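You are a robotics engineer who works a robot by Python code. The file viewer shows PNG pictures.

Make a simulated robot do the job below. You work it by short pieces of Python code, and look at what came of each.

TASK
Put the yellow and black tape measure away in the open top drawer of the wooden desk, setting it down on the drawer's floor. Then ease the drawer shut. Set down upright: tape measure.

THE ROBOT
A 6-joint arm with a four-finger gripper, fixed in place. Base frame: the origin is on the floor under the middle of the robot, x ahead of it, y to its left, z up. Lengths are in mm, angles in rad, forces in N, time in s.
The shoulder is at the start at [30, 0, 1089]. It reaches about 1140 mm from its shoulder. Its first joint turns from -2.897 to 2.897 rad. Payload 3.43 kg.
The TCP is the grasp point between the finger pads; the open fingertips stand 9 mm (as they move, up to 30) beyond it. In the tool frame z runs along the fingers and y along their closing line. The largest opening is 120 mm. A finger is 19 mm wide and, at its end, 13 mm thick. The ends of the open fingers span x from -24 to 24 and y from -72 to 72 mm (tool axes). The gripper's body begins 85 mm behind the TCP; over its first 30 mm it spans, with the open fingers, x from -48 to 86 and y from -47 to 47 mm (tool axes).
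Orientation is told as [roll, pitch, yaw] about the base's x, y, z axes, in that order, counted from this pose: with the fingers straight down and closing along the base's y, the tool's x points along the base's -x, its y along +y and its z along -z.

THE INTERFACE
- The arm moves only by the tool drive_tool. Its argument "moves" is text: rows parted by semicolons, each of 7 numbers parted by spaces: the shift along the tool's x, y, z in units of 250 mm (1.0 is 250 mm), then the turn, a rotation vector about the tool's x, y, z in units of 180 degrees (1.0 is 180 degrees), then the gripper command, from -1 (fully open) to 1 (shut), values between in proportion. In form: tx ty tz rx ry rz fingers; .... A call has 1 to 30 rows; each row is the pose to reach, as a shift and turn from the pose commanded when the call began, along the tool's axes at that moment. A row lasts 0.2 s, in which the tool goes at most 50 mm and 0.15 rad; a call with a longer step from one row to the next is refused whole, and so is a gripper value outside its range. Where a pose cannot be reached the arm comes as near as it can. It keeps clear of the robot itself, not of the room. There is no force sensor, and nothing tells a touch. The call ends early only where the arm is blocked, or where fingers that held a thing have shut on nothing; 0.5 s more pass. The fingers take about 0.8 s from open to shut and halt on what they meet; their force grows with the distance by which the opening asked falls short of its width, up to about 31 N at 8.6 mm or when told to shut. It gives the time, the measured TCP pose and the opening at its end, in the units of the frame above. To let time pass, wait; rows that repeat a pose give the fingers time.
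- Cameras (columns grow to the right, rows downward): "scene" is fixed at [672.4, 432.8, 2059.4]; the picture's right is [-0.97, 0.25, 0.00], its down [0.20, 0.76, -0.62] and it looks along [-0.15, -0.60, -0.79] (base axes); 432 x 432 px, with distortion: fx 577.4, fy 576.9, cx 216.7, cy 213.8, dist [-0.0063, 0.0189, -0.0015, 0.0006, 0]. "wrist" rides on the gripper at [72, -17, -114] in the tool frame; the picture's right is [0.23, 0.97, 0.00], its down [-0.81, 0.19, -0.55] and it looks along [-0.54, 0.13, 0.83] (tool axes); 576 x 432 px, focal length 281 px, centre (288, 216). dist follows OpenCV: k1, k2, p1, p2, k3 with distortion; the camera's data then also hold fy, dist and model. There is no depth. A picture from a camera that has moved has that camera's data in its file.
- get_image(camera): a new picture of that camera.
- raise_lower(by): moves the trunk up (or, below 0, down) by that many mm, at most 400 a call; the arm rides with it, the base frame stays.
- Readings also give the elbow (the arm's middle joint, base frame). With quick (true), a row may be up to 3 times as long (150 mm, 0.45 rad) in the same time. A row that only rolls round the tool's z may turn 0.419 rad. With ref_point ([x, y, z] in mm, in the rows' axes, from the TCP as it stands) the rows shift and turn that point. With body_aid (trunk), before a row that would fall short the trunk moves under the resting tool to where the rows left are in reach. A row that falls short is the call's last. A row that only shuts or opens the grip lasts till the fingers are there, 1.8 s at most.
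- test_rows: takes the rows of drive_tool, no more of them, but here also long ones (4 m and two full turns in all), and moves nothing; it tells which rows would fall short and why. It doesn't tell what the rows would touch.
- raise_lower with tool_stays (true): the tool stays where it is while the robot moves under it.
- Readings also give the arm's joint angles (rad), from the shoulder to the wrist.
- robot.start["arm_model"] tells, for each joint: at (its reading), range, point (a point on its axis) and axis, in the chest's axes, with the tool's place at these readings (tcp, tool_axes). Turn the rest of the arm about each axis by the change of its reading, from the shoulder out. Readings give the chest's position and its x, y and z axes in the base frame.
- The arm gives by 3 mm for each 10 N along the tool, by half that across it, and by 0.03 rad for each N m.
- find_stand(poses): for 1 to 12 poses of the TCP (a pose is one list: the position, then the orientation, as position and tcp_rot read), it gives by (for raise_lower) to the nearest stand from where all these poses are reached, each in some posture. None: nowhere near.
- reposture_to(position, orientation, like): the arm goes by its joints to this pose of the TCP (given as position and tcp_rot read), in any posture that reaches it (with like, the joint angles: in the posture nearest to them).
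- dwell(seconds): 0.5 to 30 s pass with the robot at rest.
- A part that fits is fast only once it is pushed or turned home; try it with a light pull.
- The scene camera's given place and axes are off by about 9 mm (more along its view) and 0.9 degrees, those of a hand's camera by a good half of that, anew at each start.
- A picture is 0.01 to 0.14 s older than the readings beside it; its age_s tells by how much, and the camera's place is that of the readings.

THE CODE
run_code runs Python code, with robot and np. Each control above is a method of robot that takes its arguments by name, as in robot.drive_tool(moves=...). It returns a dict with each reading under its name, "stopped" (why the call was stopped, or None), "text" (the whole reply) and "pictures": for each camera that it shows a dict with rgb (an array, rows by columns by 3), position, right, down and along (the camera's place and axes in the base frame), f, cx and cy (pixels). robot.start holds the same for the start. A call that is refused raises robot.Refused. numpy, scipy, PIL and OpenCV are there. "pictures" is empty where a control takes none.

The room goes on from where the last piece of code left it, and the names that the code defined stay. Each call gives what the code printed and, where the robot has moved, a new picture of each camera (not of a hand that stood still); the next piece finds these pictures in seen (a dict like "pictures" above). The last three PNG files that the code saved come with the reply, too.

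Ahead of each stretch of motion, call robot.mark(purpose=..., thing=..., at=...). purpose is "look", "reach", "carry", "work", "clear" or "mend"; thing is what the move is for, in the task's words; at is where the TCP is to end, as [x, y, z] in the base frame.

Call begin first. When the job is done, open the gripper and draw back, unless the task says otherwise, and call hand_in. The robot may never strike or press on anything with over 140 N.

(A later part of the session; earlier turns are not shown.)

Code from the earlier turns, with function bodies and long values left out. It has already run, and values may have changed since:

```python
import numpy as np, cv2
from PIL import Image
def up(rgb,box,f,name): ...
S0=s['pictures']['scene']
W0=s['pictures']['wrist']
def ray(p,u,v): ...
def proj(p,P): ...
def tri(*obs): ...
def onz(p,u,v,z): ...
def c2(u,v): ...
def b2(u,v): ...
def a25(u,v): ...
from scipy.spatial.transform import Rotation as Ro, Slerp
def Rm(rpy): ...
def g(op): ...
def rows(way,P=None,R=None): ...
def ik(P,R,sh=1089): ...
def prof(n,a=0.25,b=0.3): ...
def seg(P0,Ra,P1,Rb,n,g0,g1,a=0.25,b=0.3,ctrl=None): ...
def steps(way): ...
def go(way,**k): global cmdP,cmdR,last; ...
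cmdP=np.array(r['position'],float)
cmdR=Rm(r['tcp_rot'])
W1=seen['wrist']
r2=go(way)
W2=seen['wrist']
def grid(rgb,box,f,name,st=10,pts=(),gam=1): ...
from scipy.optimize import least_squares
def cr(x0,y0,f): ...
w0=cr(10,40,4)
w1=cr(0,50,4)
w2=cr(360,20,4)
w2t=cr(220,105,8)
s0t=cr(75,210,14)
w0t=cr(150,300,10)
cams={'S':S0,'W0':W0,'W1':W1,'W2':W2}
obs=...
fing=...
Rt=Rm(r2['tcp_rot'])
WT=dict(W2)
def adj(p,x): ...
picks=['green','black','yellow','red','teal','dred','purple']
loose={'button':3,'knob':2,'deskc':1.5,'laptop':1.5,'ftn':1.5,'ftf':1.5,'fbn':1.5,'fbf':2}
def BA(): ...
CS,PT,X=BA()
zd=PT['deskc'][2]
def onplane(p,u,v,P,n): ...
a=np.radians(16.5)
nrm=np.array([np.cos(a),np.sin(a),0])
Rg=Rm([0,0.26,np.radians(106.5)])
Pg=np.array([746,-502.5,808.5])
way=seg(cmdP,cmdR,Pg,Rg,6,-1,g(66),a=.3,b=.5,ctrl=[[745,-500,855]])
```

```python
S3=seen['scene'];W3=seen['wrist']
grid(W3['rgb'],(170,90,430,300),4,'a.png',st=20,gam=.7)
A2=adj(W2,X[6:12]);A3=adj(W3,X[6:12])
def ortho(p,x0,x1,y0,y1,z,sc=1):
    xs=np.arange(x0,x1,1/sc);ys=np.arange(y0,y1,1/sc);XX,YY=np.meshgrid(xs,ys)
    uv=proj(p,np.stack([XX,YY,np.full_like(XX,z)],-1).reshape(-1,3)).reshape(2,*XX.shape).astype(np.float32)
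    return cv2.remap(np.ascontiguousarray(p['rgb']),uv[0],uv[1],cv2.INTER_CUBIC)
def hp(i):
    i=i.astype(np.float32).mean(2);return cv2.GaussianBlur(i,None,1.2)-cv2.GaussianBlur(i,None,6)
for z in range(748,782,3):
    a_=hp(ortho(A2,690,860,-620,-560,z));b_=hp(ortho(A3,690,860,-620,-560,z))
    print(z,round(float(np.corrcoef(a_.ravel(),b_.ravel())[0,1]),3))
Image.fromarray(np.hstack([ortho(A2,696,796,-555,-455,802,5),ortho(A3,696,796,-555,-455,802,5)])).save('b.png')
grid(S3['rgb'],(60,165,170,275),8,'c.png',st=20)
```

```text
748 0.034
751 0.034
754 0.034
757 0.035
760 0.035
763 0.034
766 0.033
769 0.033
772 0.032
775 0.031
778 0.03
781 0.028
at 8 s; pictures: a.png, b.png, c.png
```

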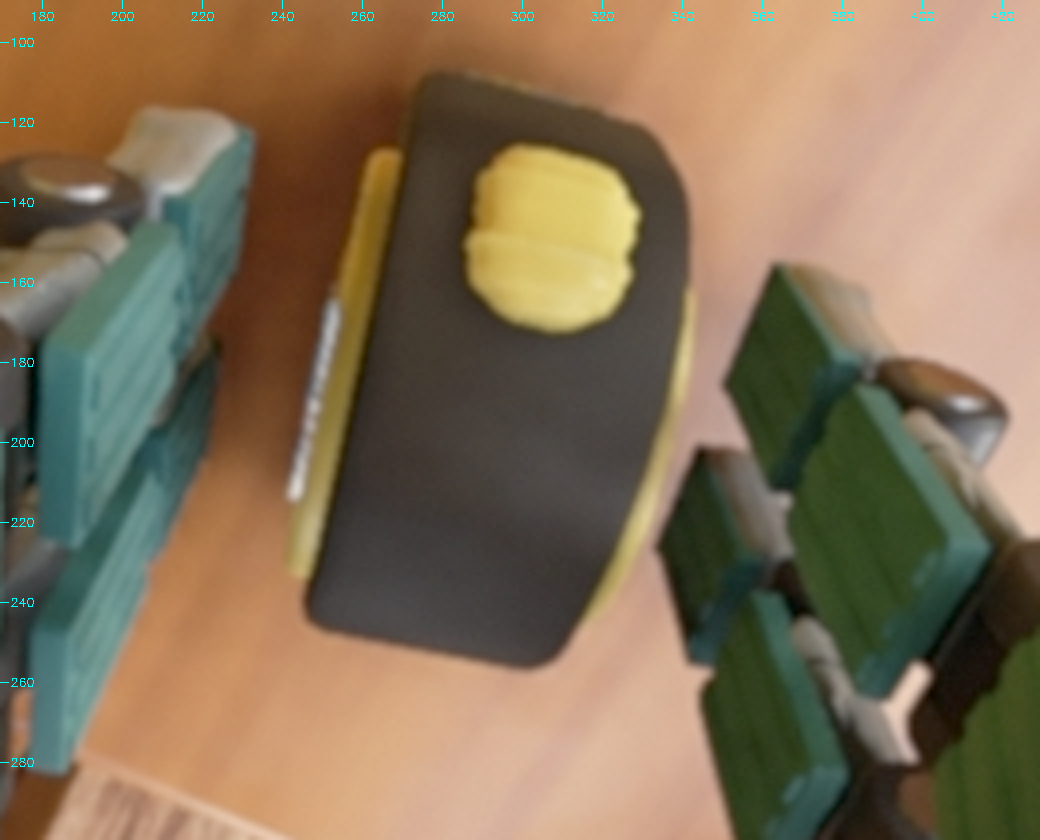

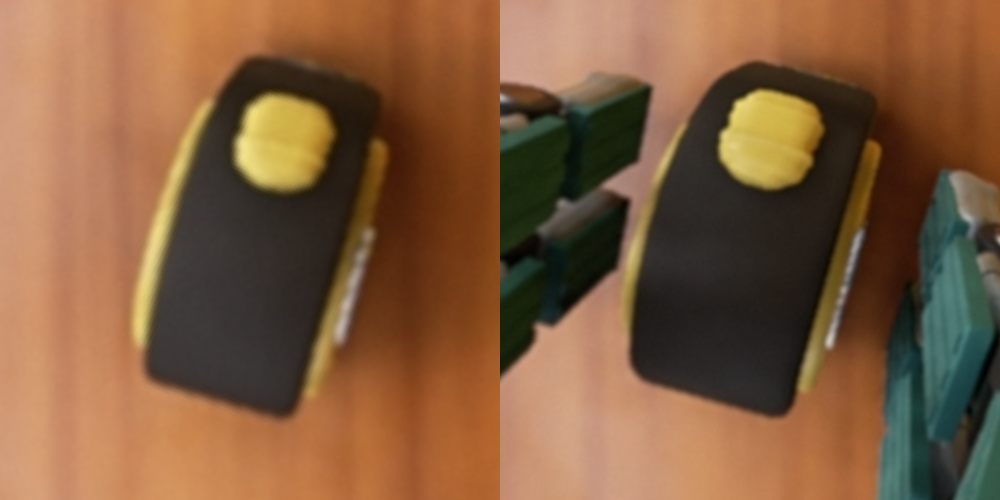

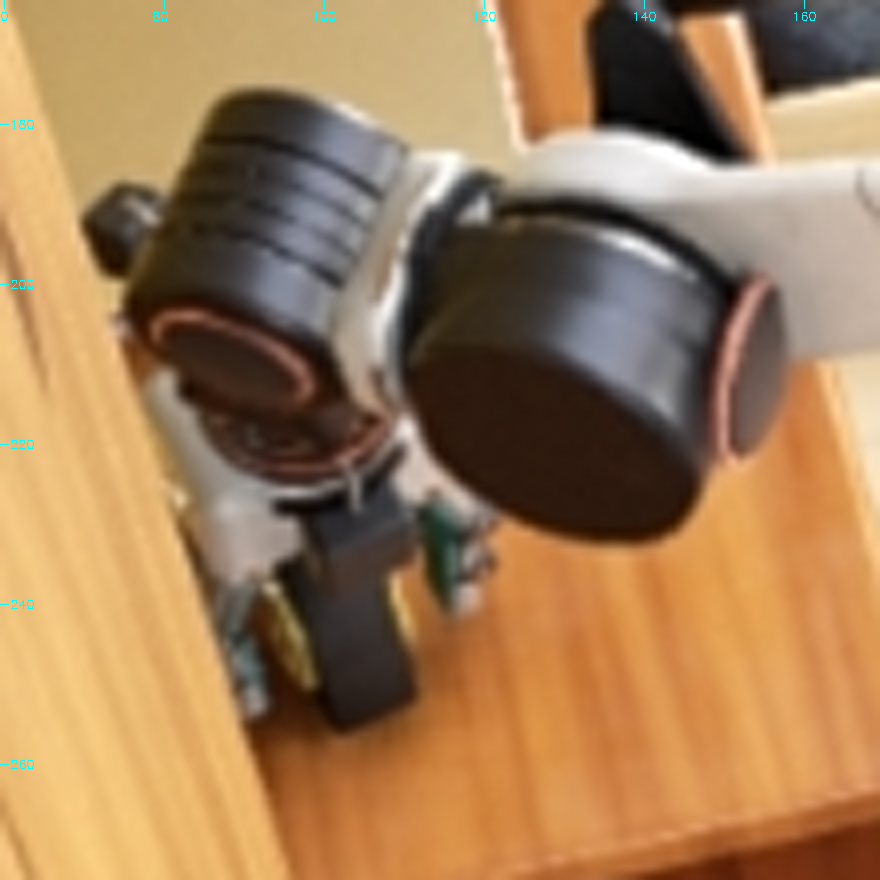

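```python
r4=go([(cmdP,cmdR,g(46)),(cmdP,cmdR,1)])
```

```text
t: 9.1
position: [746.9, -502.2, 811.0]
tcp_rot: [-0.002, 0.257, 1.856]
finger_gap: 32.0
joint angles: [0.564, 1.119, 0.0, 2.004, -0.171, 1.372, -2.403]
elbow: [347.5, -198.6, 1210.9]
joints allow a turn about the tool's z of: [5.411, -0.524]
trunk travel left (down, up): [-15.0, 525.0]
chest position: [4.1, -1.5, 1028.1]
chest axes: [[1.0, 0.0, -0.0038], [0.0, 1.0, 0.0018], [0.0038, -0.0018, 1.0]]
cmd [ 746.  -502.5  808.5] [0.    0.26  1.859]
at 9 s; pictures: scene, wrist
```

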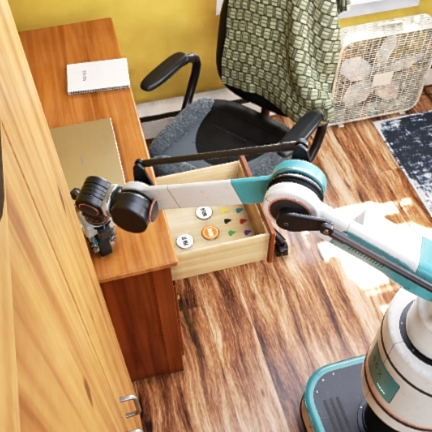

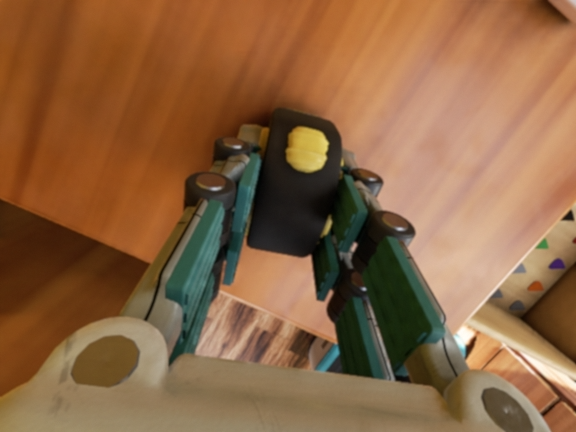

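```python
S4=seen['scene'];W4=seen['wrist']
Rp=Rm([0,0.26,np.radians(90)]);Ph=np.array([490,-673,800.])
way=seg(cmdP,cmdR,Ph,Rp,16,1,1,a=.3,b=.3,ctrl=[[746,-502.5,900],[680,-545,905],[490,-673,900],[490,-673,880]])
print(steps(way),robot.test_rows(moves=rows(way))['text']);print(np.array([w[0] for w in way]).round())
robot.mark(purpose='carry',thing='yellow and black tape measure',at=[492,-673,641])
r5=go(way)
```

```text
[47.842  0.026] every row is in reach
[[ 746. -503.  813.]
 [ 745. -503.  824.]
 [ 741. -506.  841.]
 [ 730. -513.  860.]
 [ 708. -527.  877.]
 [ 675. -549.  887.]
 [ 637. -574.  892.]
 [ 597. -601.  892.]
 [ 560. -626.  888.]
 [ 529. -647.  879.]
 [ 507. -662.  866.]
 [ 495. -670.  848.]
 [ 491. -672.  830.]
 [ 490. -673.  814.]
 [ 490. -673.  804.]
 [ 490. -673.  800.]]
t: 12.6
position: [491.5, -672.6, 801.9]
tcp_rot: [0.0, 0.266, 1.577]
finger_gap: 32.0
joint angles: [0.925, 0.979, 0.0, 2.185, -0.161, 1.356, -2.482]
elbow: [236.3, -277.7, 1263.5]
joints allow a turn about the tool's z of: [5.411, -0.524]
trunk travel left (down, up): [-15.0, 525.0]
chest position: [3.4, -1.4, 1029.0]
chest axes: [[1.0, -0.0001, -0.0029], [0.0001, 1.0, 0.0028], [0.0029, -0.0028, 1.0]]
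cmd [ 490. -673.  800.] [0.    0.26  1.571]
at 13 s; pictures: scene, wrist
```

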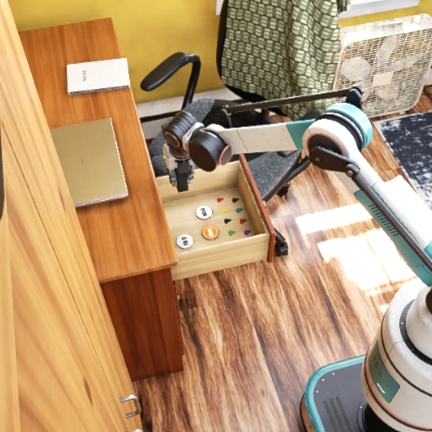

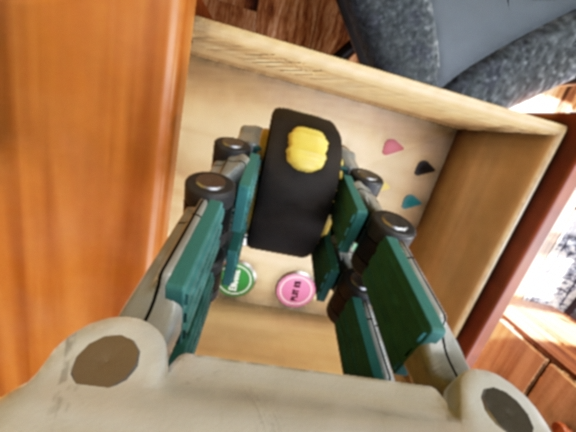

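```python
S5=seen['scene'];W5=seen['wrist']
grid(W5['rgb'],(370,90,576,260),5,'a.png',st=20)
grid(W5['rgb'],(200,230,350,330),6,'b.png',st=20)
grid(S5['rgb'],(140,95,300,290),6,'c.png',st=20)
def cen(p,u,v,r=7):
    u0,v0=int(round(u)),int(round(v));im=p['rgb'][v0-r:v0+r+1,u0-r:u0+r+1].astype(float)
    bg=np.median(np.r_[im[0],im[-1],im[:,0],im[:,-1]],0);fg=im[r-1:r+2,r-1:r+2].mean((0,1))
    w=np.clip(((im-bg)@(fg-bg)/((fg-bg)@(fg-bg))-.3)/.4,0,1)
    n,l=cv2.connectedComponents((w>0).astype(np.uint8));w*=l==l[r,r]
    yy,xx=np.mgrid[:im.shape[0],:im.shape[1]]
    return (round(u0-r+float((w*xx).sum()/w.sum()),2),round(v0-r+float((w*yy).sum()/w.sum()),2))
for n in picks:
    for c,uv in obs[n].items(): print(n,c,np.round(uv,1),cen(cams[c],*uv,r=6 if c=='S' else 9))
print(cen(W5,392,147,14),cen(W5,424,168,13),cen(W5,411,201,13))
```

```text
green S [231.  232.4] (230.99, 232.33)
green W0 [194.9 137.9] (194.92, 137.8)
green W1 [185.9 148.4] (185.72, 148.35)
green W2 [500.1 215.4] (500.01, 215.6)
black S [226.8 220.6] (226.71, 220.47)
black W0 [170.6 132.4] (170.68, 132.29)
black W2 [519.4 190.1] (519.44, 190.25)
yellow S [223.2 210.4] (223.61, 210.48)
yellow W2 [537.1 167.1] (537.06, 167.5)
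red S [219.4 199.4] (219.43, 199.27)
red W2 [558.4 139.4] (558.61, 139.36)
teal S [238.6 210. ] (241.09, 208.87)
teal W2 [553.9 185.9] (555.54, 187.42)
dred S [242.6 220.8] (245.34, 219.94)
dred W2 [534.9 209.6] (537.25, 211.82)
purple S [247. 232.] (249.17, 230.53)
purple W2 [516.9 232.9] (518.91, 234.71)
(393.79, 144.24) (425.73, 169.01) (413.98, 203.07)
at 13 s; pictures: a.png, b.png, c.png
```

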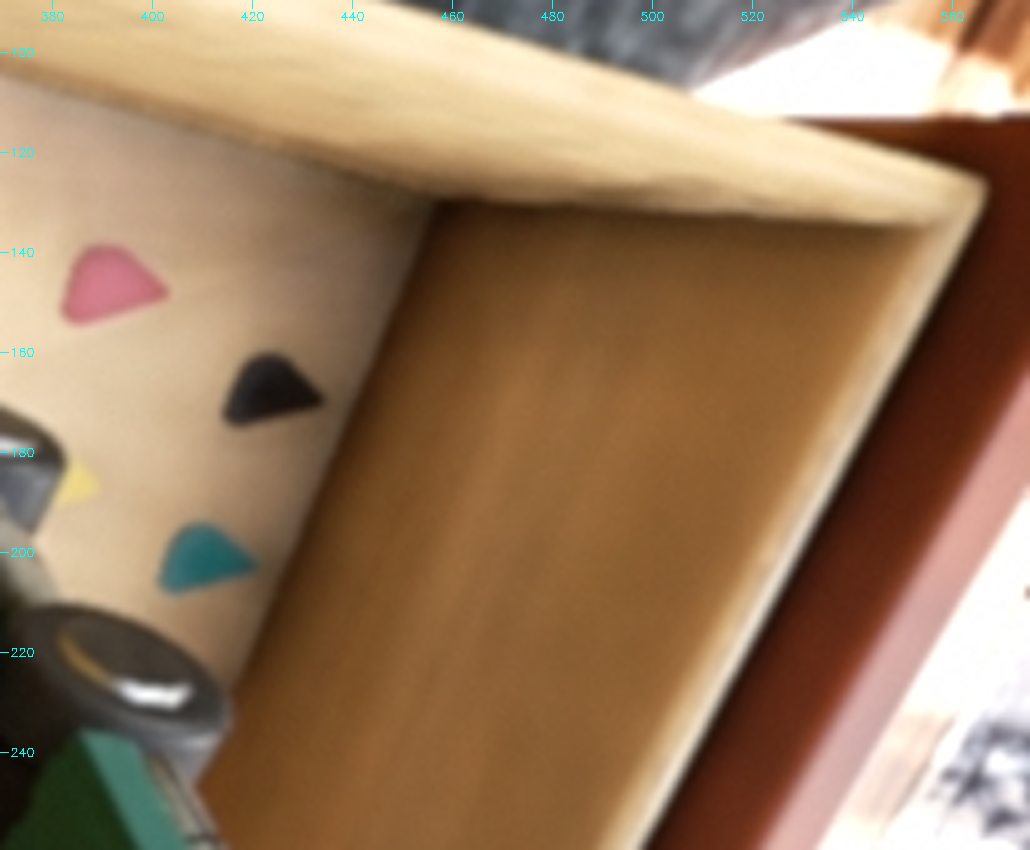

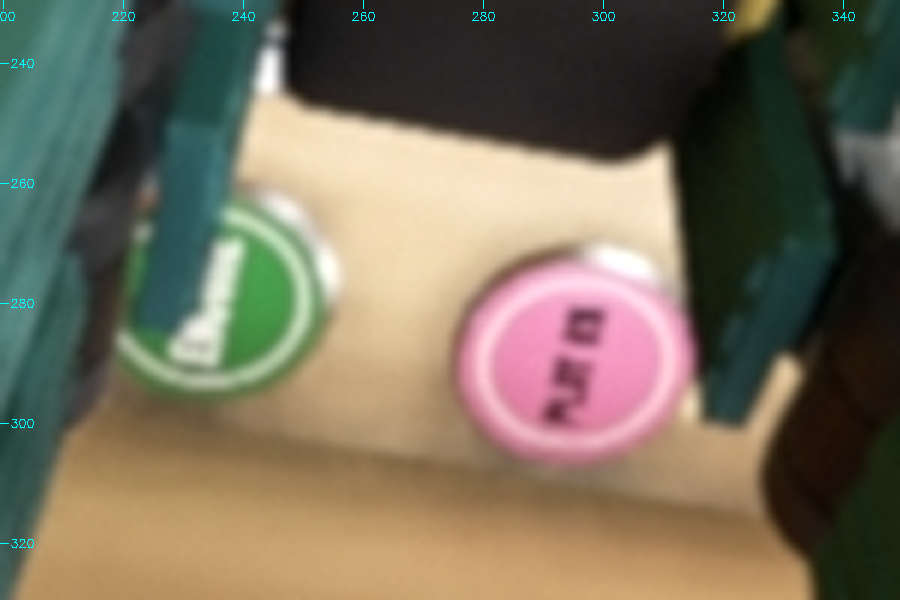

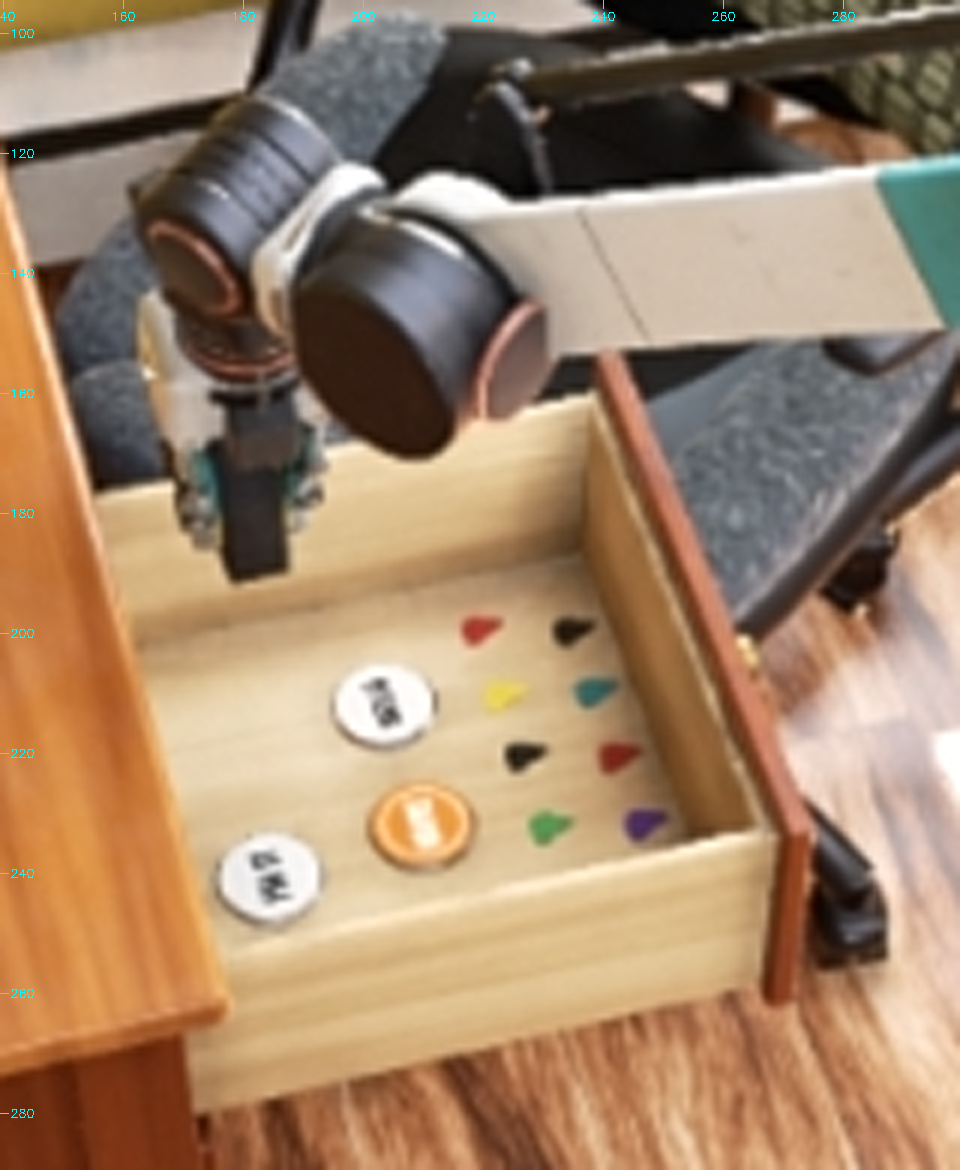

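```python
w5=cr(370,90,5);w5b=cr(200,230,6);s5=cr(140,95,6);w3=cr(170,90,4)
cams['W5']=W5;cams['W3']=W3
obs['red']['W5']=w5(108,286);obs['teal']['W5']=w5(203,560)
obs['black2']={'S':c2(826,350),'W5':w5(269,392)};picks.append('black2')
obs['pink']={'W0':w0(867,541),'W1':w1(883,551),'W5':w5b(575,362)}
obs['gbadge']={'W0':w0(849,665),'W1':w1(866,684),'W5':w5b(217,299)}
obs['button']['W3']=w3(553,243)
obs['fcorner']={'S':s5(582,551),'W5':w5(438,199)};loose['fcorner']=3
print([ (n,proj(A3,PT[n]).round(1)) for n in ('purple','green','deskc','dred')], cen(W3,557,265,12))
grid(W3['rgb'],(440,200,576,350),6,'a.png',st=10)
CS,PT,X=BA()
def hp1(i):
    i=np.log(i.astype(np.float32)[...,0]+5);return cv2.GaussianBlur(i,None,1.0,sigmaY=3)-cv2.GaussianBlur(i,None,5)
for z in range(748,776,2):
    b_=hp1(ortho(CS['W5'],575,635,-700,-610,z))
    print(z,[round(float(np.corrcoef(hp1(ortho(CS[c],575,635,-700,-610,z)).ravel(),b_.ravel())[0,1]),3) for c in('W2',)])
Image.fromarray(np.vstack([ortho(CS[c],540,660,-700,-600,761,4) for c in('W2','W5')])).save('b.png')
Image.fromarray(np.hstack([ortho(CS[c],270,600,-780,-440,596,2) for c in('S','W5')])).save('c.png')
R4,P4=Rm(r4['tcp_rot']),np.array(r4['position']);R5,P5=Rm(r5['tcp_rot']),np.array(r5['position'])
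Sv=dict(CS['S']);M=R4@R5.T;Sv['position']=P4+M@(Sv['position']-P5)
for k in('right','down','along'):Sv[k]=M@Sv[k]
print('tape bottom corner',tri((CS['S'],*s0t(522,595)),(Sv,*s5(288,572)),(CS['W0'],*w0t(570,243))),tri((CS['S'],*s0t(385,655)),(Sv,*s5(231,582))))
```

```text
[('purple', array([557.5, 263.9])), ('green', array([540.7, 242.9])), ('deskc', array([415.7, 375.2])), ('dred', array([581.4, 238.1]))] (560.65, 267.97)
cost 30.27039957839739 84 
S [ 1.6675  2.1407  6.0138 -0.0074  0.0007  0.0105] 
W [ 0.6536  4.0606  8.6722 -0.0082  0.0022 -0.0079] [22.9  4.9  7.4]
orange [ 426.6 -587.5  599.6] [1.  1.  2.3]
fix [ 510.9 -576.6  599.1] [1.4 1.2 2.8]
hello [ 425.8 -669.6  599.1] [1.7 1.4 3. ]
green [ 363.3 -572.1  594.3] [1.  1.1 2.3]
black [ 363.4 -620.1  594.3] [1.1 1.2 2.3]
yellow [ 363.3 -661.3  594.4] [1.3 1.3 2.4]
red [ 363.1 -708.4  594.4] [1.2 1.3 2.4]
teal [ 315.4 -650.7  594.3] [1.2 1.2 2.4]
dred [ 315.5 -606.   594.3] [1.3 1.2 2.4]
purple [ 314.6 -560.3  594.3] [1.3 1.2 2.4]
deskc [ 560.2 -408.1  754.1] [0.9 0.8 2. ]
laptop [ 649.8 -654.7  780.7] [1.  1.  2.1]
ftn [ 272.6 -443.7  729.9] [1.1 0.9 2.7]
ftf [ 271.5 -763.7  729.7] [1.3 2.2 2.8]
fbn [ 272.  -444.8  581.4] [1.3 1.2 3.8]
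fbf [ 270.1 -761.4  581.4] [1.7 2.8 3.9]
knob [ 247.9 -600.8  662.4] [1.5 2.2 5. ]
button [ 753.3 -528.   823.3] [0.7 0.8 2.8]
black2 [ 315.4 -693.9  594.4] [1.3 1.3 2.4]
pink [ 427.2 -500.   600. ] [0.9 1.  2.4]
gbadge [ 508.4 -500.7  601.4] [0.9 1.  2.5]
fcorner [ 294.9 -744.7  596.5] [4.  2.1 6.4]
748 [-0.038]
750 [-0.248]
752 [-0.171]
754 [-0.014]
756 [0.235]
758 [0.761]
760 [0.902]
762 [0.384]
764 [0.016]
766 [-0.199]
768 [-0.406]
770 [-0.289]
772 [0.019]
774 [0.018]
tape bottom corner (array([ 725.5, -479.1,  762.3]), [0.8, 0.8, 1.6]) (array([ 752.6, -470.3,  763.8]), [0.0, 0.0])
at 13 s; pictures: a.png, b.png, c.png
```

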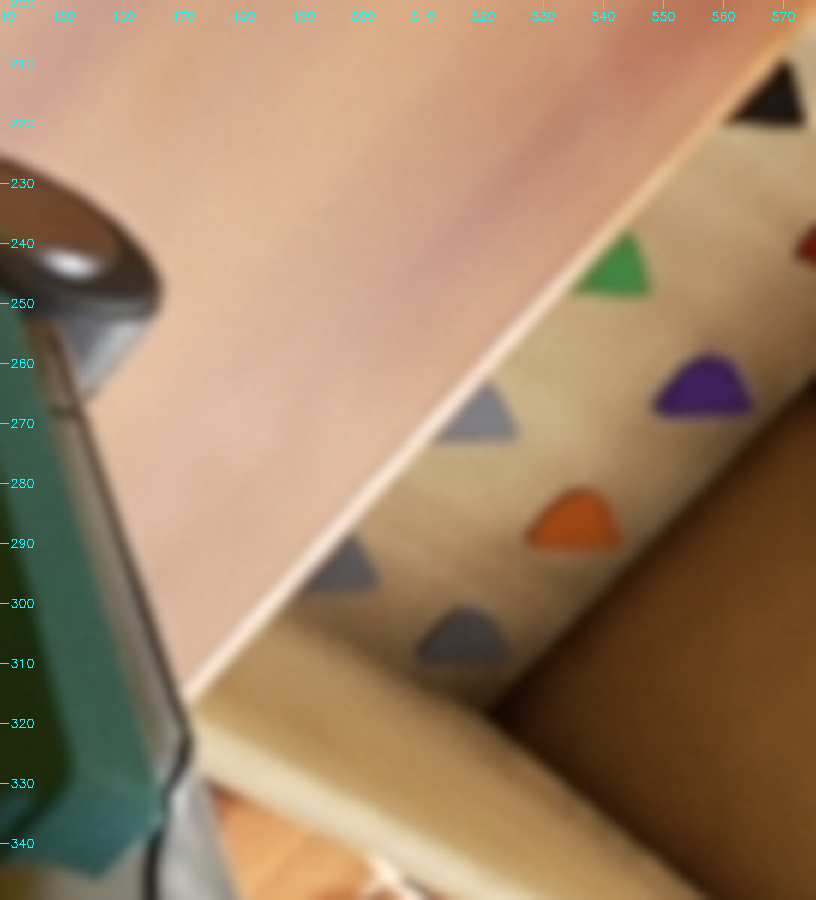

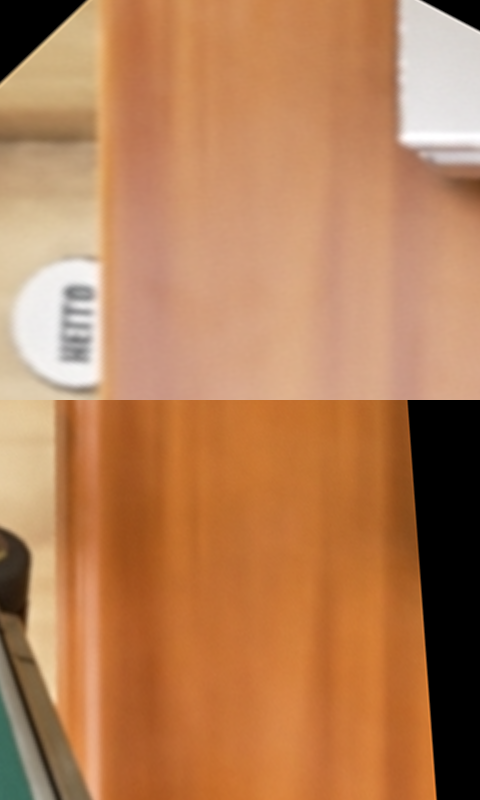

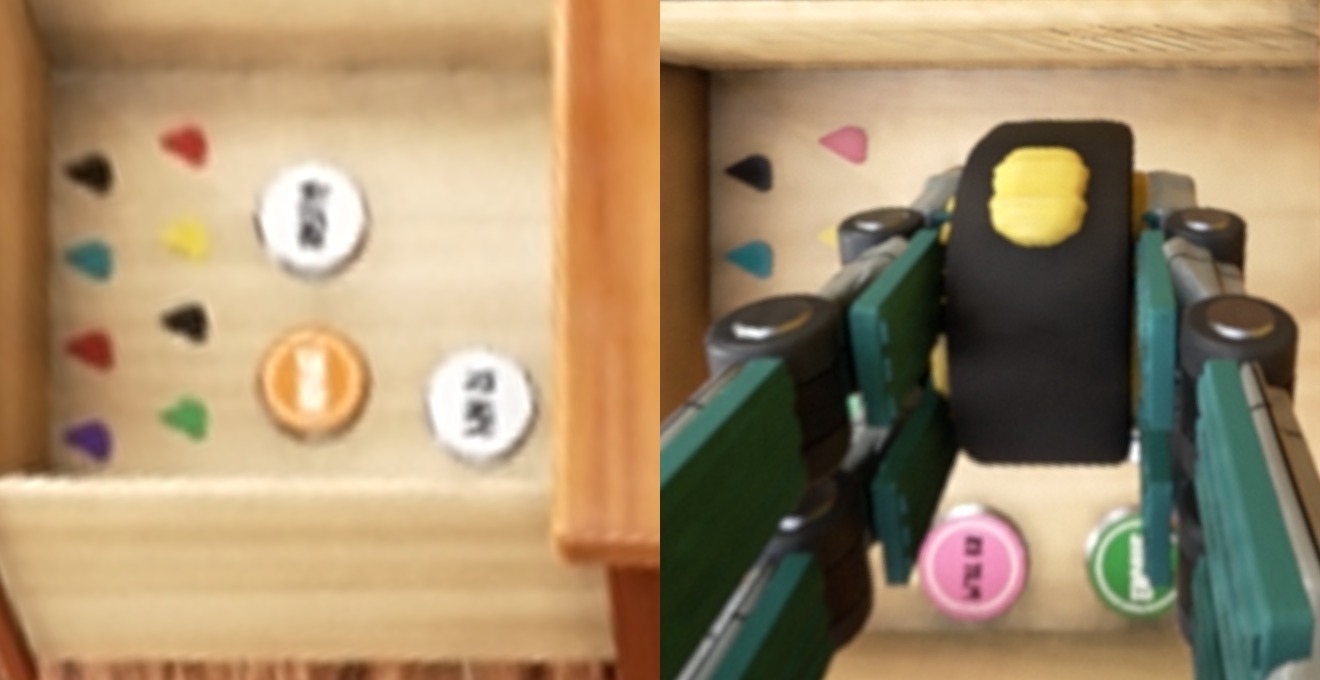

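```python
Rp2=Rm([-0.002,0.256,np.radians(90)]);Pp=np.array([487.5,-673,641.5])
way=seg(cmdP,cmdR,Pp,Rp2,13,1,1,a=.2,b=.7,ctrl=[[487,-673,700]])
print(steps(way),robot.test_rows(moves=rows(way))['text']);print(np.array([w[0][2] for w in way]).round(1))
robot.mark(purpose='carry',thing='yellow and black tape measure',at=Pp.tolist())
r6=go(way)
```

```text
[24.393  0.001] every row is in reach
[794.6 779.  754.8 730.4 709.1 691.4 677.  665.5 656.5 649.8 645.1 642.4
 641.5]
t: 15.4
position: [488.3, -672.4, 643.4]
tcp_rot: [-0.001, 0.256, 1.576]
finger_gap: 32.0
joint angles: [0.93, 1.248, 0.0, 2.382, -0.152, 1.36, -2.489]
elbow: [266.2, -316.7, 1160.4]
joints allow a turn about the tool's z of: [5.411, -0.524]
trunk travel left (down, up): [-15.0, 525.0]
chest position: [3.4, -1.5, 1029.0]
chest axes: [[1.0, 0.0, -0.0029], [0.0, 1.0, 0.003], [0.0029, -0.003, 1.0]]
cmd [ 487.5 -673.   641.5] [-0.002  0.256  1.571]
at 15 s; pictures: scene, wrist
```

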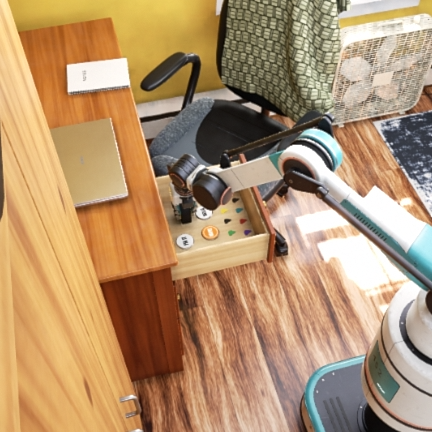

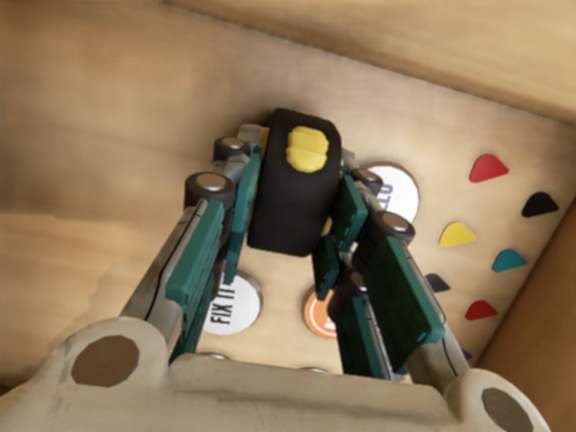

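```python
S6=seen['scene'];W6=seen['wrist']
def cen2(p,u,v,r,thr=.5):
    u0,v0=int(round(u)),int(round(v));im=p['rgb'].astype(float)
    fg=im[v0-1:v0+2,u0-1:u0+2].mean((0,1));bg=im[v0-r-1:v0-r+2,u0-r//2-1:u0-r//2+2].mean((0,1))
    d=np.linalg.norm(im-fg,axis=2)/np.linalg.norm(bg-fg)
    n,l=cv2.connectedComponents((d<thr).astype(np.uint8));yy,xx=np.nonzero(l==l[v0,u0])
    return (round(float(xx.mean()),2),round(float(yy.mean()),2)),len(xx)
cams['W6']=W6;pts=[]
for n,uv in {'red':(488,168),'yellow':(457,235),'black2':(539,205),'teal':(509,261),'dred':(480,310)}.items():
    c,a=cen2(W6,*uv,20,.4);print(n,c,a,proj(adj(W6,X[6:12]),PT[n]).round(1))
    if a<900: obs[n]['W6']=c;pts.append(c)
obs['purple']['W3']=cr(440,200,6)(706,390)
grid(W6['rgb'],(340,130,576,340),4,'a.png',st=20,pts=pts)
CS,PT,X=BA()
for z in np.arange(755,765,1):
    print(z,round(float(np.corrcoef(hp1(ortho(CS['W2'],575,635,-700,-610,z)).ravel(),hp1(ortho(CS['W5'],575,635,-700,-610,z)).ravel())[0,1]),3),end='; ')
Image.fromarray(cv2.resize(np.hstack([w['rgb'][70:280,220:370] for w in (W4,W5,W6)]),None,fx=3,fy=3,interpolation=cv2.INTER_CUBIC)).save('b.png')
grid(S6['rgb'],(155,175,235,255),10,'c.png',st=20)
for w in (W4,W5,W6): print(cen2(w,307,148,30,.4))
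```

```text
red (487.16, 168.01) 730 [486.2 168.6]
yellow (456.43, 234.73) 550 [454.6 235. ]
black2 (539.5, 205.08) 659 [538.6 205.6]
teal (508.29, 260.54) 542 [507.5 261.4]
dred (533.76, 315.9) 11874 [479.4 311.5]
cost 31.133241698246746 94 
S [ 1.4121  2.3161  5.6747 -0.0073  0.0011  0.0105] 
W [ 0.5696  4.1899  8.6226 -0.0075  0.0026 -0.0075] [22.9  4.9  7.4]
orange [ 426.2 -587.6  599.3] [0.9 0.8 2. ]
fix [ 510.5 -576.7  598.9] [1.3 1.1 2.5]
hello [ 425.3 -669.8  598.7] [1.7 1.2 2.7]
green [ 362.9 -572.1  594. ] [0.9 0.9 1.9]
black [ 363.  -620.1  594. ] [1.  0.9 1.9]
yellow [ 362.2 -661.5  594. ] [0.9 0.8 1.9]
red [ 362.7 -708.6  594. ] [1.  0.8 2. ]
teal [ 314.9 -650.9  593.9] [1.1 0.8 1.9]
dred [ 314.9 -606.1  593.9] [1.2 1.  2. ]
purple [ 314.2 -560.3  594. ] [1.2 1.  2. ]
deskc [ 560.  -408.1  753.8] [0.9 0.8 1.8]
laptop [ 649.5 -654.9  780.4] [0.9 0.9 2. ]
ftn [ 272.3 -443.7  729.8] [1.1 0.9 2.6]
ftf [ 271.1 -763.6  729.7] [1.3 2.1 2.7]
fbn [ 271.6 -444.8  581.3] [1.2 1.1 3.6]
fbf [ 269.6 -761.4  581.3] [1.6 2.6 3.7]
knob [ 247.5 -600.7  662.4] [1.4 2.1 4.9]
button [ 753.1 -528.1  822.9] [0.7 0.8 2.8]
black2 [ 314.9 -694.1  594. ] [1.2 0.9 2. ]
pink [ 426.9 -500.1  599.6] [0.8 0.8 2.1]
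gbadge [ 508.2 -500.7  600.8] [0.9 0.8 2.2]
fcorner [ 294.3 -745.1  596. ] [3.9 1.9 6.3]
755 0.079; 756 0.235; 757 0.48; 758 0.755; 759 0.931; 760 0.904; 761 0.69; 762 0.393; 763 0.159; 764 0.027; ((307.74, 149.13), 1421)
((307.7, 148.97), 1419)
((307.67, 149.16), 1426)
at 15 s; pictures: a.png, b.png, c.png
```

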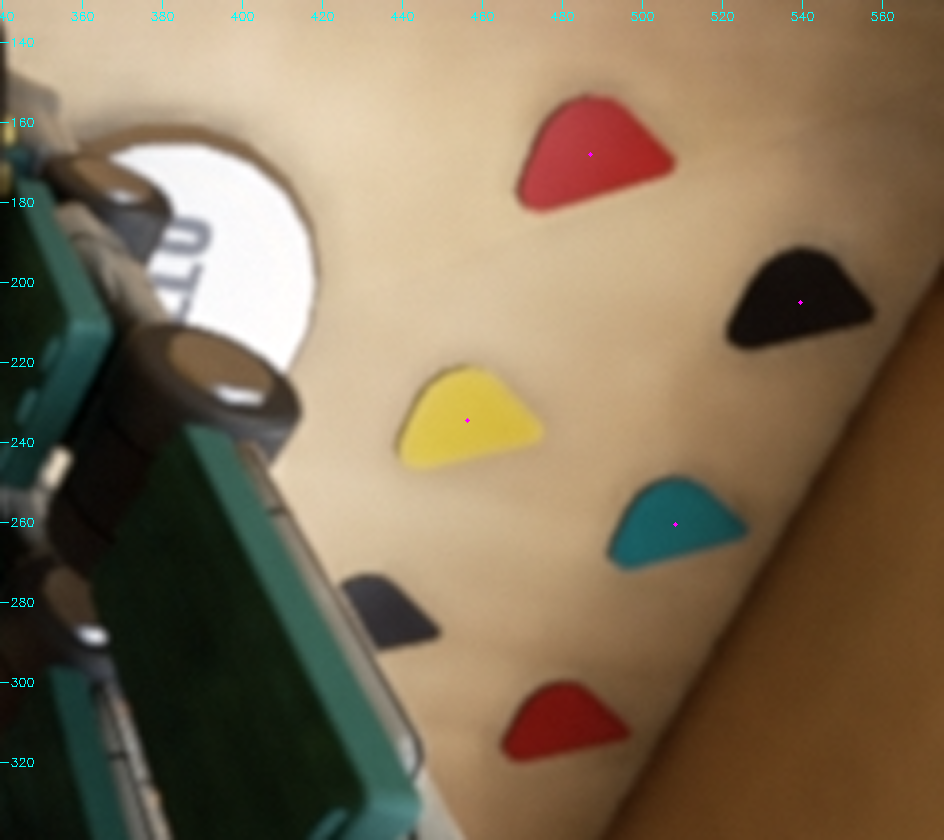

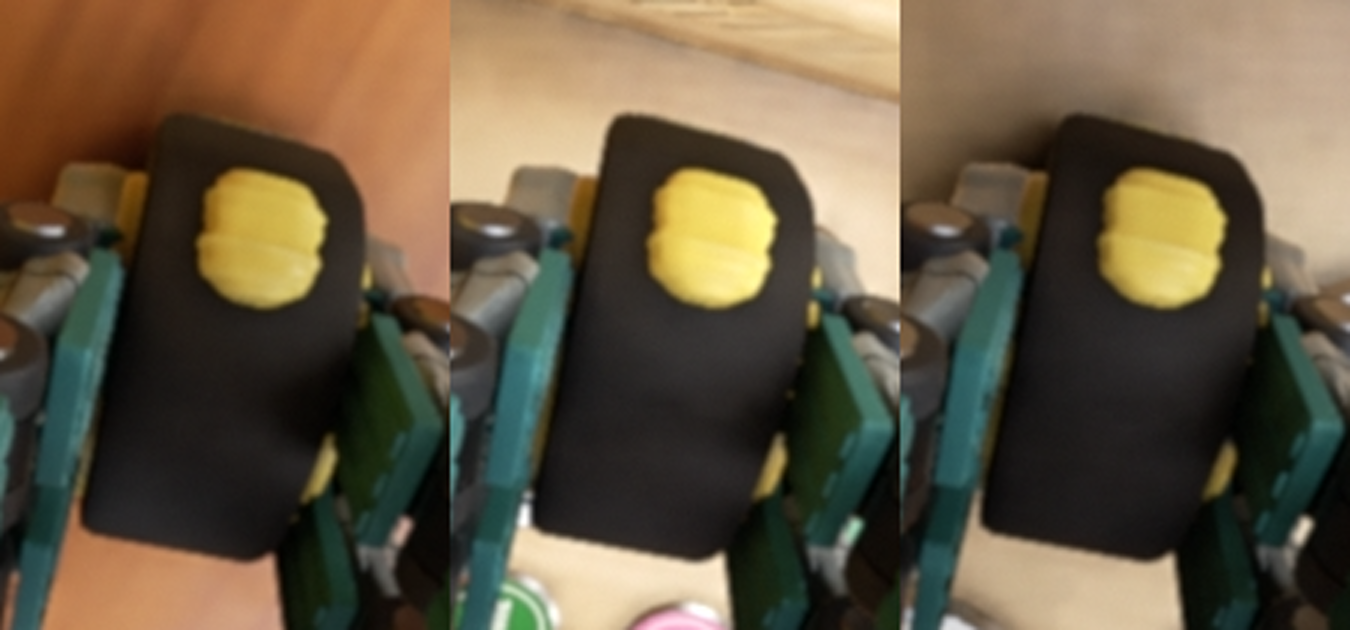

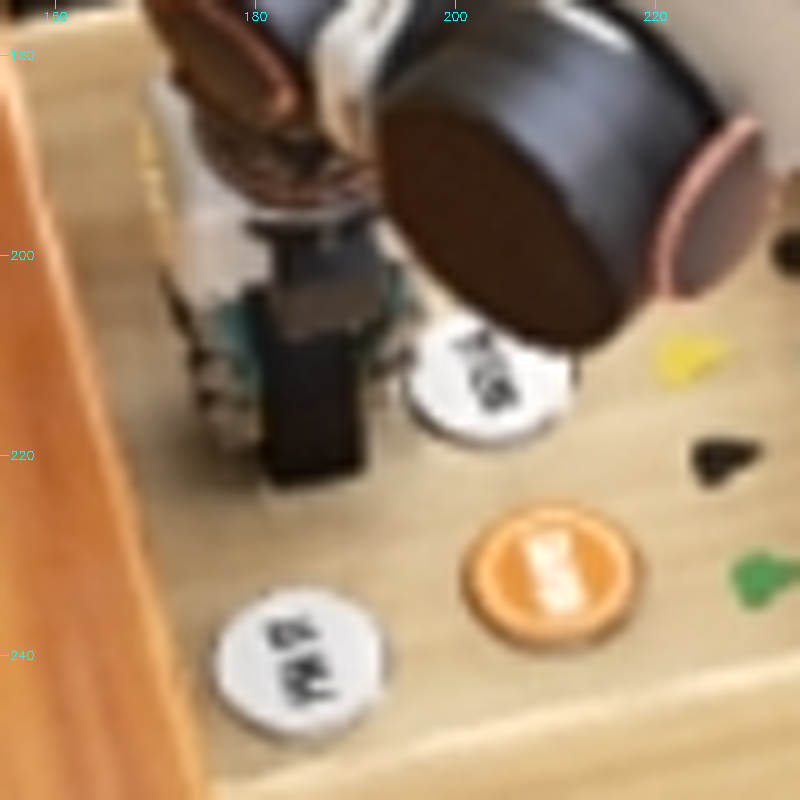

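```python
Pq=cmdP+[0,0,-1.0]
robot.mark(purpose='clear',thing='yellow and black tape measure',at=[486,-672,760])
r7=go([(Pq,cmdR,1),(Pq,cmdR,g(54))])
```

```text
t: 16.4
position: [487.1, -672.3, 642.6]
tcp_rot: [-0.001, 0.254, 1.576]
finger_gap: 53.6
joint angles: [0.929, 1.251, 0.0, 2.381, -0.152, 1.361, -2.489]
elbow: [266.8, -313.7, 1162.1]
joints allow a turn about the tool's z of: [5.411, -0.524]
trunk travel left (down, up): [-15.0, 525.0]
chest position: [3.2, -1.2, 1029.0]
chest axes: [[1.0, 0.0, -0.0027], [0.0, 1.0, 0.0027], [0.0027, -0.0027, 1.0]]
cmd [ 487.5 -673.   640.5] [-0.002  0.256  1.571]
at 16 s; pictures: scene, wrist
```

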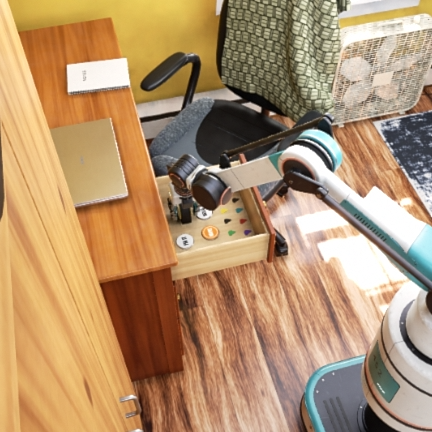

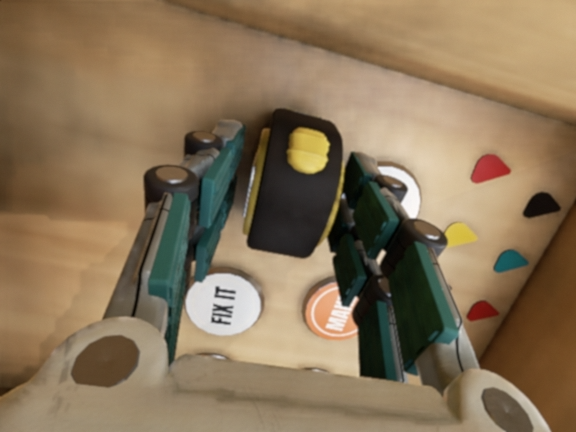

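```python
S7=seen['scene'];W7=seen['wrist'];print(cen2(W7,307,148,30,.4))
print('armrest',[onz(CS['S'],*a25(712,388),z) for z in (620,700)],[onz(CS['S'],*a25(785,385),z) for z in (500,650)],'seat',onz(CS['W0'],*b2(272,100),480),onz(CS['W0'],*b2(235,0),480))
from scipy.interpolate import CubicSpline, PchipInterpolator
Rpush=Ro.from_euler('y',-np.radians(50)).as_matrix()@Rm([0,0,np.pi/2])
Pa=np.array([212,-552,700.])
kp=np.array([cmdP,[487.5,-673,680],[487,-673,720],[468,-664,780],[400,-632,818],[310,-590,822],[238,-562,800],[208,-552,750],Pa])
sd=np.r_[0,np.cumsum(np.linalg.norm(np.diff(kp,axis=0),axis=1))];sp=PchipInterpolator(sd,kp)
sl=Slerp([0,1],Ro.from_matrix([cmdR,Rpush]));ss=lambda x:(lambda t:t*t*(3-2*t))(np.clip(x,0,1))
way=[(sp(u*sd[-1]),sl(ss((u*sd[-1]-85)/(sd[-1]-110))).as_matrix(),g(54)+(1-g(54))*float(np.clip((u*sd[-1]-150)/200,0,1))) for u in prof(21,.25,.3)]
print(steps(way))
tips=np.array([[x,y,z] for x in(-24,24) for y,z in[(-15,30),(15,30),(-25,0),(25,0),(-35,-40),(35,-40)]])
for p,R,gr in way:
    T=p+tips@R.T;d=np.hypot(np.maximum(0,np.maximum(269-T[:,0],T[:,0]-292)),np.maximum(0,T[:,2]-732)).min()
    print(p.round(),round(gr,2),round(d))
print(robot.test_rows(moves=rows(way+[([400,-552,700],Rpush,1),([560,-552,700],Rpush,1)]))['text'])
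grid(S0['rgb'],(140,245,220,385),8,'a.png',st=20,gam=.7)
grid(W1['rgb'],(200,130,290,320),6,'b.png',st=20,gam=.6)
```

```text
((308.96, 150.46), 1415)
armrest [array([ 104. , -817.5,  620. ]), array([ 135.6, -747.8,  700. ])] [array([ -49. , -899.2,  500. ]), array([  20.5, -770.7,  650. ])] seat [ 249.1 -730.7  480. ] [ 171.4 -760.4  480. ]
[36.905  0.113]
[ 488. -673.  644.] 0.1 160
[ 488. -673.  653.] 0.1 160
[ 488. -673.  670.] 0.1 160
[ 487. -673.  692.] 0.1 160
[ 487. -673.  721.] 0.1 161
[ 480. -670.  756.] 0.1 162
[ 466. -663.  783.] 0.1 155
[ 441. -651.  803.] 0.25 140
[ 410. -637.  816.] 0.4 120
[ 380. -623.  820.] 0.55 98
[ 349. -608.  821.] 0.7 77
[ 318. -593.  822.] 0.86 62
[ 286. -580.  819.] 1.0 53
[ 254. -568.  809.] 1.0 44
[ 230. -559.  793.] 1.0 40
[ 212. -553.  767.] 1.0 36
[ 208. -552.  743.] 1.0 29
[ 209. -552.  725.] 1.0 28
[ 210. -552.  711.] 1.0 26
[ 211. -552.  703.] 1.0 25
[ 212. -552.  700.] 1.0 24
would fall short: row 14, 15, 16, 17, 18, 19, 20, 21, 22 (row 14: joint 6 at its end (1 is at the shoulder); short by 26.0 mm and 0.07 rad; another posture of the arm reaches the last pose; with body_aid the robot looks for a place from which the rows are in reach)
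at 16 s; pictures: scene, wrist, a.png, b.png
```

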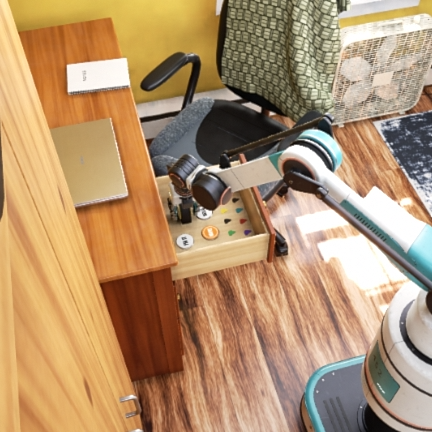

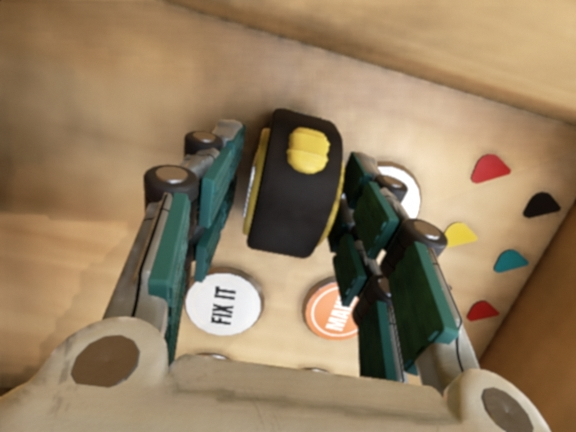

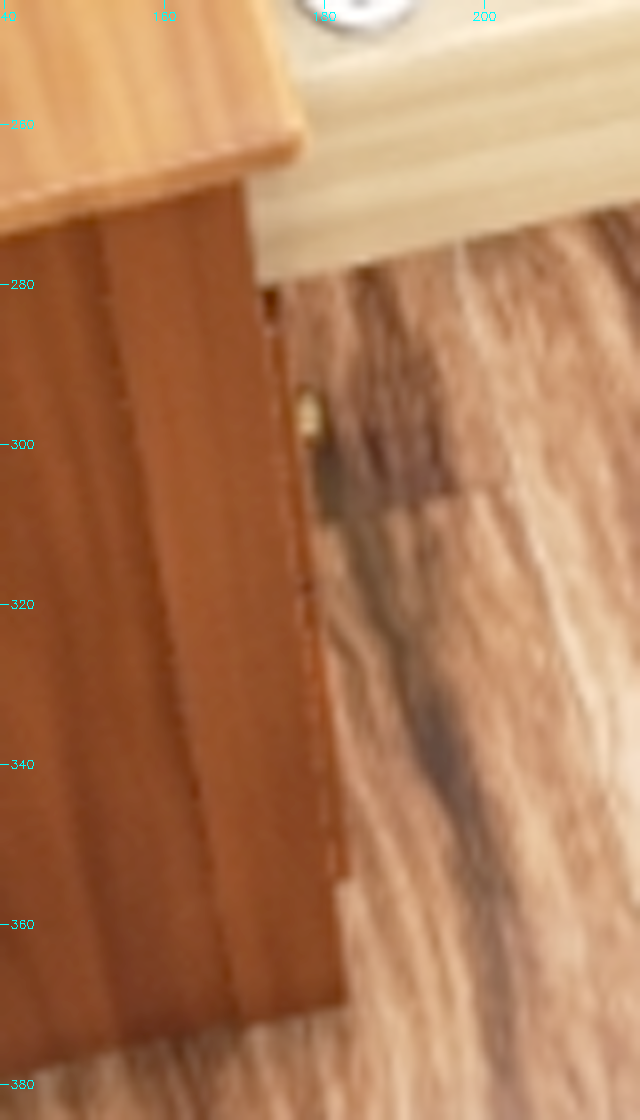

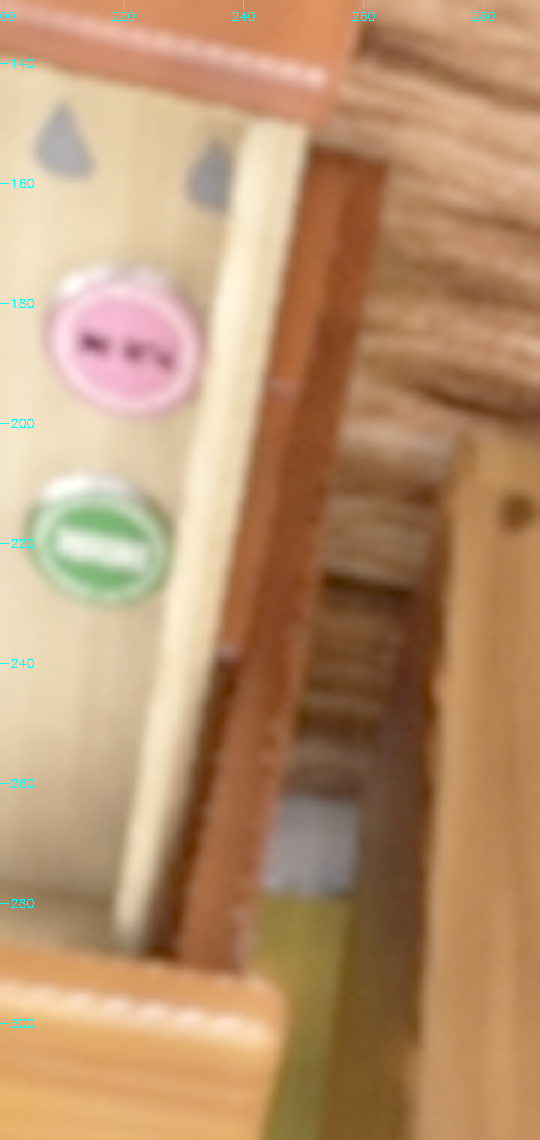

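```python
sa=cr(140,245,8);wb=cr(200,130,6)
print('carcass foot',tri((CS['S'],*sa(347,1000)),(CS['W1'],*wb(388,163))))
print('2nd drawer top corner',tri((CS['S'],*sa(280,325)),(CS['W1'],*wb(238,652))))
print('3rd drawer top corner',tri((CS['S'],*sa(315,592)),(CS['W1'],*wb(293,387))))
print('lower fronts',[onplane(CS['S'],*sa(*uv),[0,-444,0],[0,1,0]) for uv in[(284,335),(316,590),(354,878)]])
print('carcass edge',[onplane(CS['S'],*sa(*uv),[0,-422,0],[0,1,0]) for uv in[(245,182),(258,285),(347,1000)]])
print('knob2',onplane(CS['S'],*sa(309,413),[0,-601,0],[0,1,0]),'knob1',onplane(CS['S'],*c2(972,368),[0,-601,0],[0,1,0]))
Rpush=Rm([0,-np.radians(50),0]);Pa=np.array([208,-552,690.])
kp=np.array([cmdP,[487.5,-673,680],[487,-673,720],[468,-664,780],[400,-632,818],[310,-590,822],[236,-562,800],[204,-552,745],Pa])
sd=np.r_[0,np.cumsum(np.linalg.norm(np.diff(kp,axis=0),axis=1))];sp=PchipInterpolator(sd,kp)
sl=Slerp([0,1],Ro.from_matrix([cmdR,Rpush]))
N=24;ur=np.r_[np.zeros(6),prof(N-6,.15,.3)].clip(0,1)
way=[(sp(u*sd[-1]),sl(v).as_matrix(),g(54)+(1-g(54))*float(np.clip((u*sd[-1]-150)/200,0,1))) for u,v in zip(prof(N,.2,.3),ur)]
print(steps(way))
for p,R,gr in way:
    T=p+tips@R.T;d=np.hypot(np.maximum(0,np.maximum(269-T[:,0],T[:,0]-292)),np.maximum(0,T[:,2]-732)).min()
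    print(p.round(),round(gr,2),round(d))
print(robot.test_rows(moves=rows(way+[([400,-552,690],Rpush,1),([560,-552,690],Rpush,1)]))['text'])
```

```text
carcass foot (array([ 584.2, -420.4,    9.4]), [2.1, 2.1])
2nd drawer top corner (array([ 571.3, -446.5,  569.5]), [0.8, 0.8])
3rd drawer top corner (array([ 571.2, -448.5,  355. ]), [0.5, 0.5])
lower fronts [array([ 571. , -444. ,  567.6]), array([ 570.9, -444. ,  364.3]), array([ 569.8, -444. ,   82.4])]
carcass edge [array([ 580.4, -422. ,  711. ]), array([ 580.5, -422. ,  642.8]), array([ 582.5, -422. ,    1.4])]
knob2 [ 546.3 -601.   229.1] knob1 [ 250.  -601.   667.1]
[31.584  0.133]
[ 488. -673.  644.] 0.1 160
[ 488. -673.  653.] 0.1 160
[ 488. -673.  668.] 0.1 160
[ 487. -673.  689.] 0.1 160
[ 487. -673.  717.] 0.1 161
[ 482. -671.  747.] 0.1 163
[ 471. -666.  774.] 0.1 159
[ 456. -658.  793.] 0.16 151
[ 431. -646.  809.] 0.3 131
[ 404. -634.  818.] 0.43 109
[ 378. -621.  820.] 0.56 88
[ 351. -609.  821.] 0.69 69
[ 324. -596.  822.] 0.83 56
[ 297. -585.  821.] 0.96 51
[ 268. -574.  815.] 1.0 46
[ 243. -564.  804.] 1.0 44
[ 223. -558.  788.] 1.0 44
[ 208. -553.  763.] 1.0 31
[ 204. -552.  741.] 1.0 25
[ 204. -552.  723.] 1.0 25
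[ 205. -552.  709.] 1.0 24
[ 206. -552.  699.] 1.0 24
[ 208. -552.  692.] 1.0 23
[ 208. -552.  690.] 1.0 23
would fall short: row 24, 25 (row 24: joint 3 at its end (1 is at the shoulder); short by 3.0 mm and 0.017 rad; another posture of the arm reaches the last pose; with body_aid the robot looks for a place from which the rows are in reach)
at 16 s; pictures: scene, wrist
```

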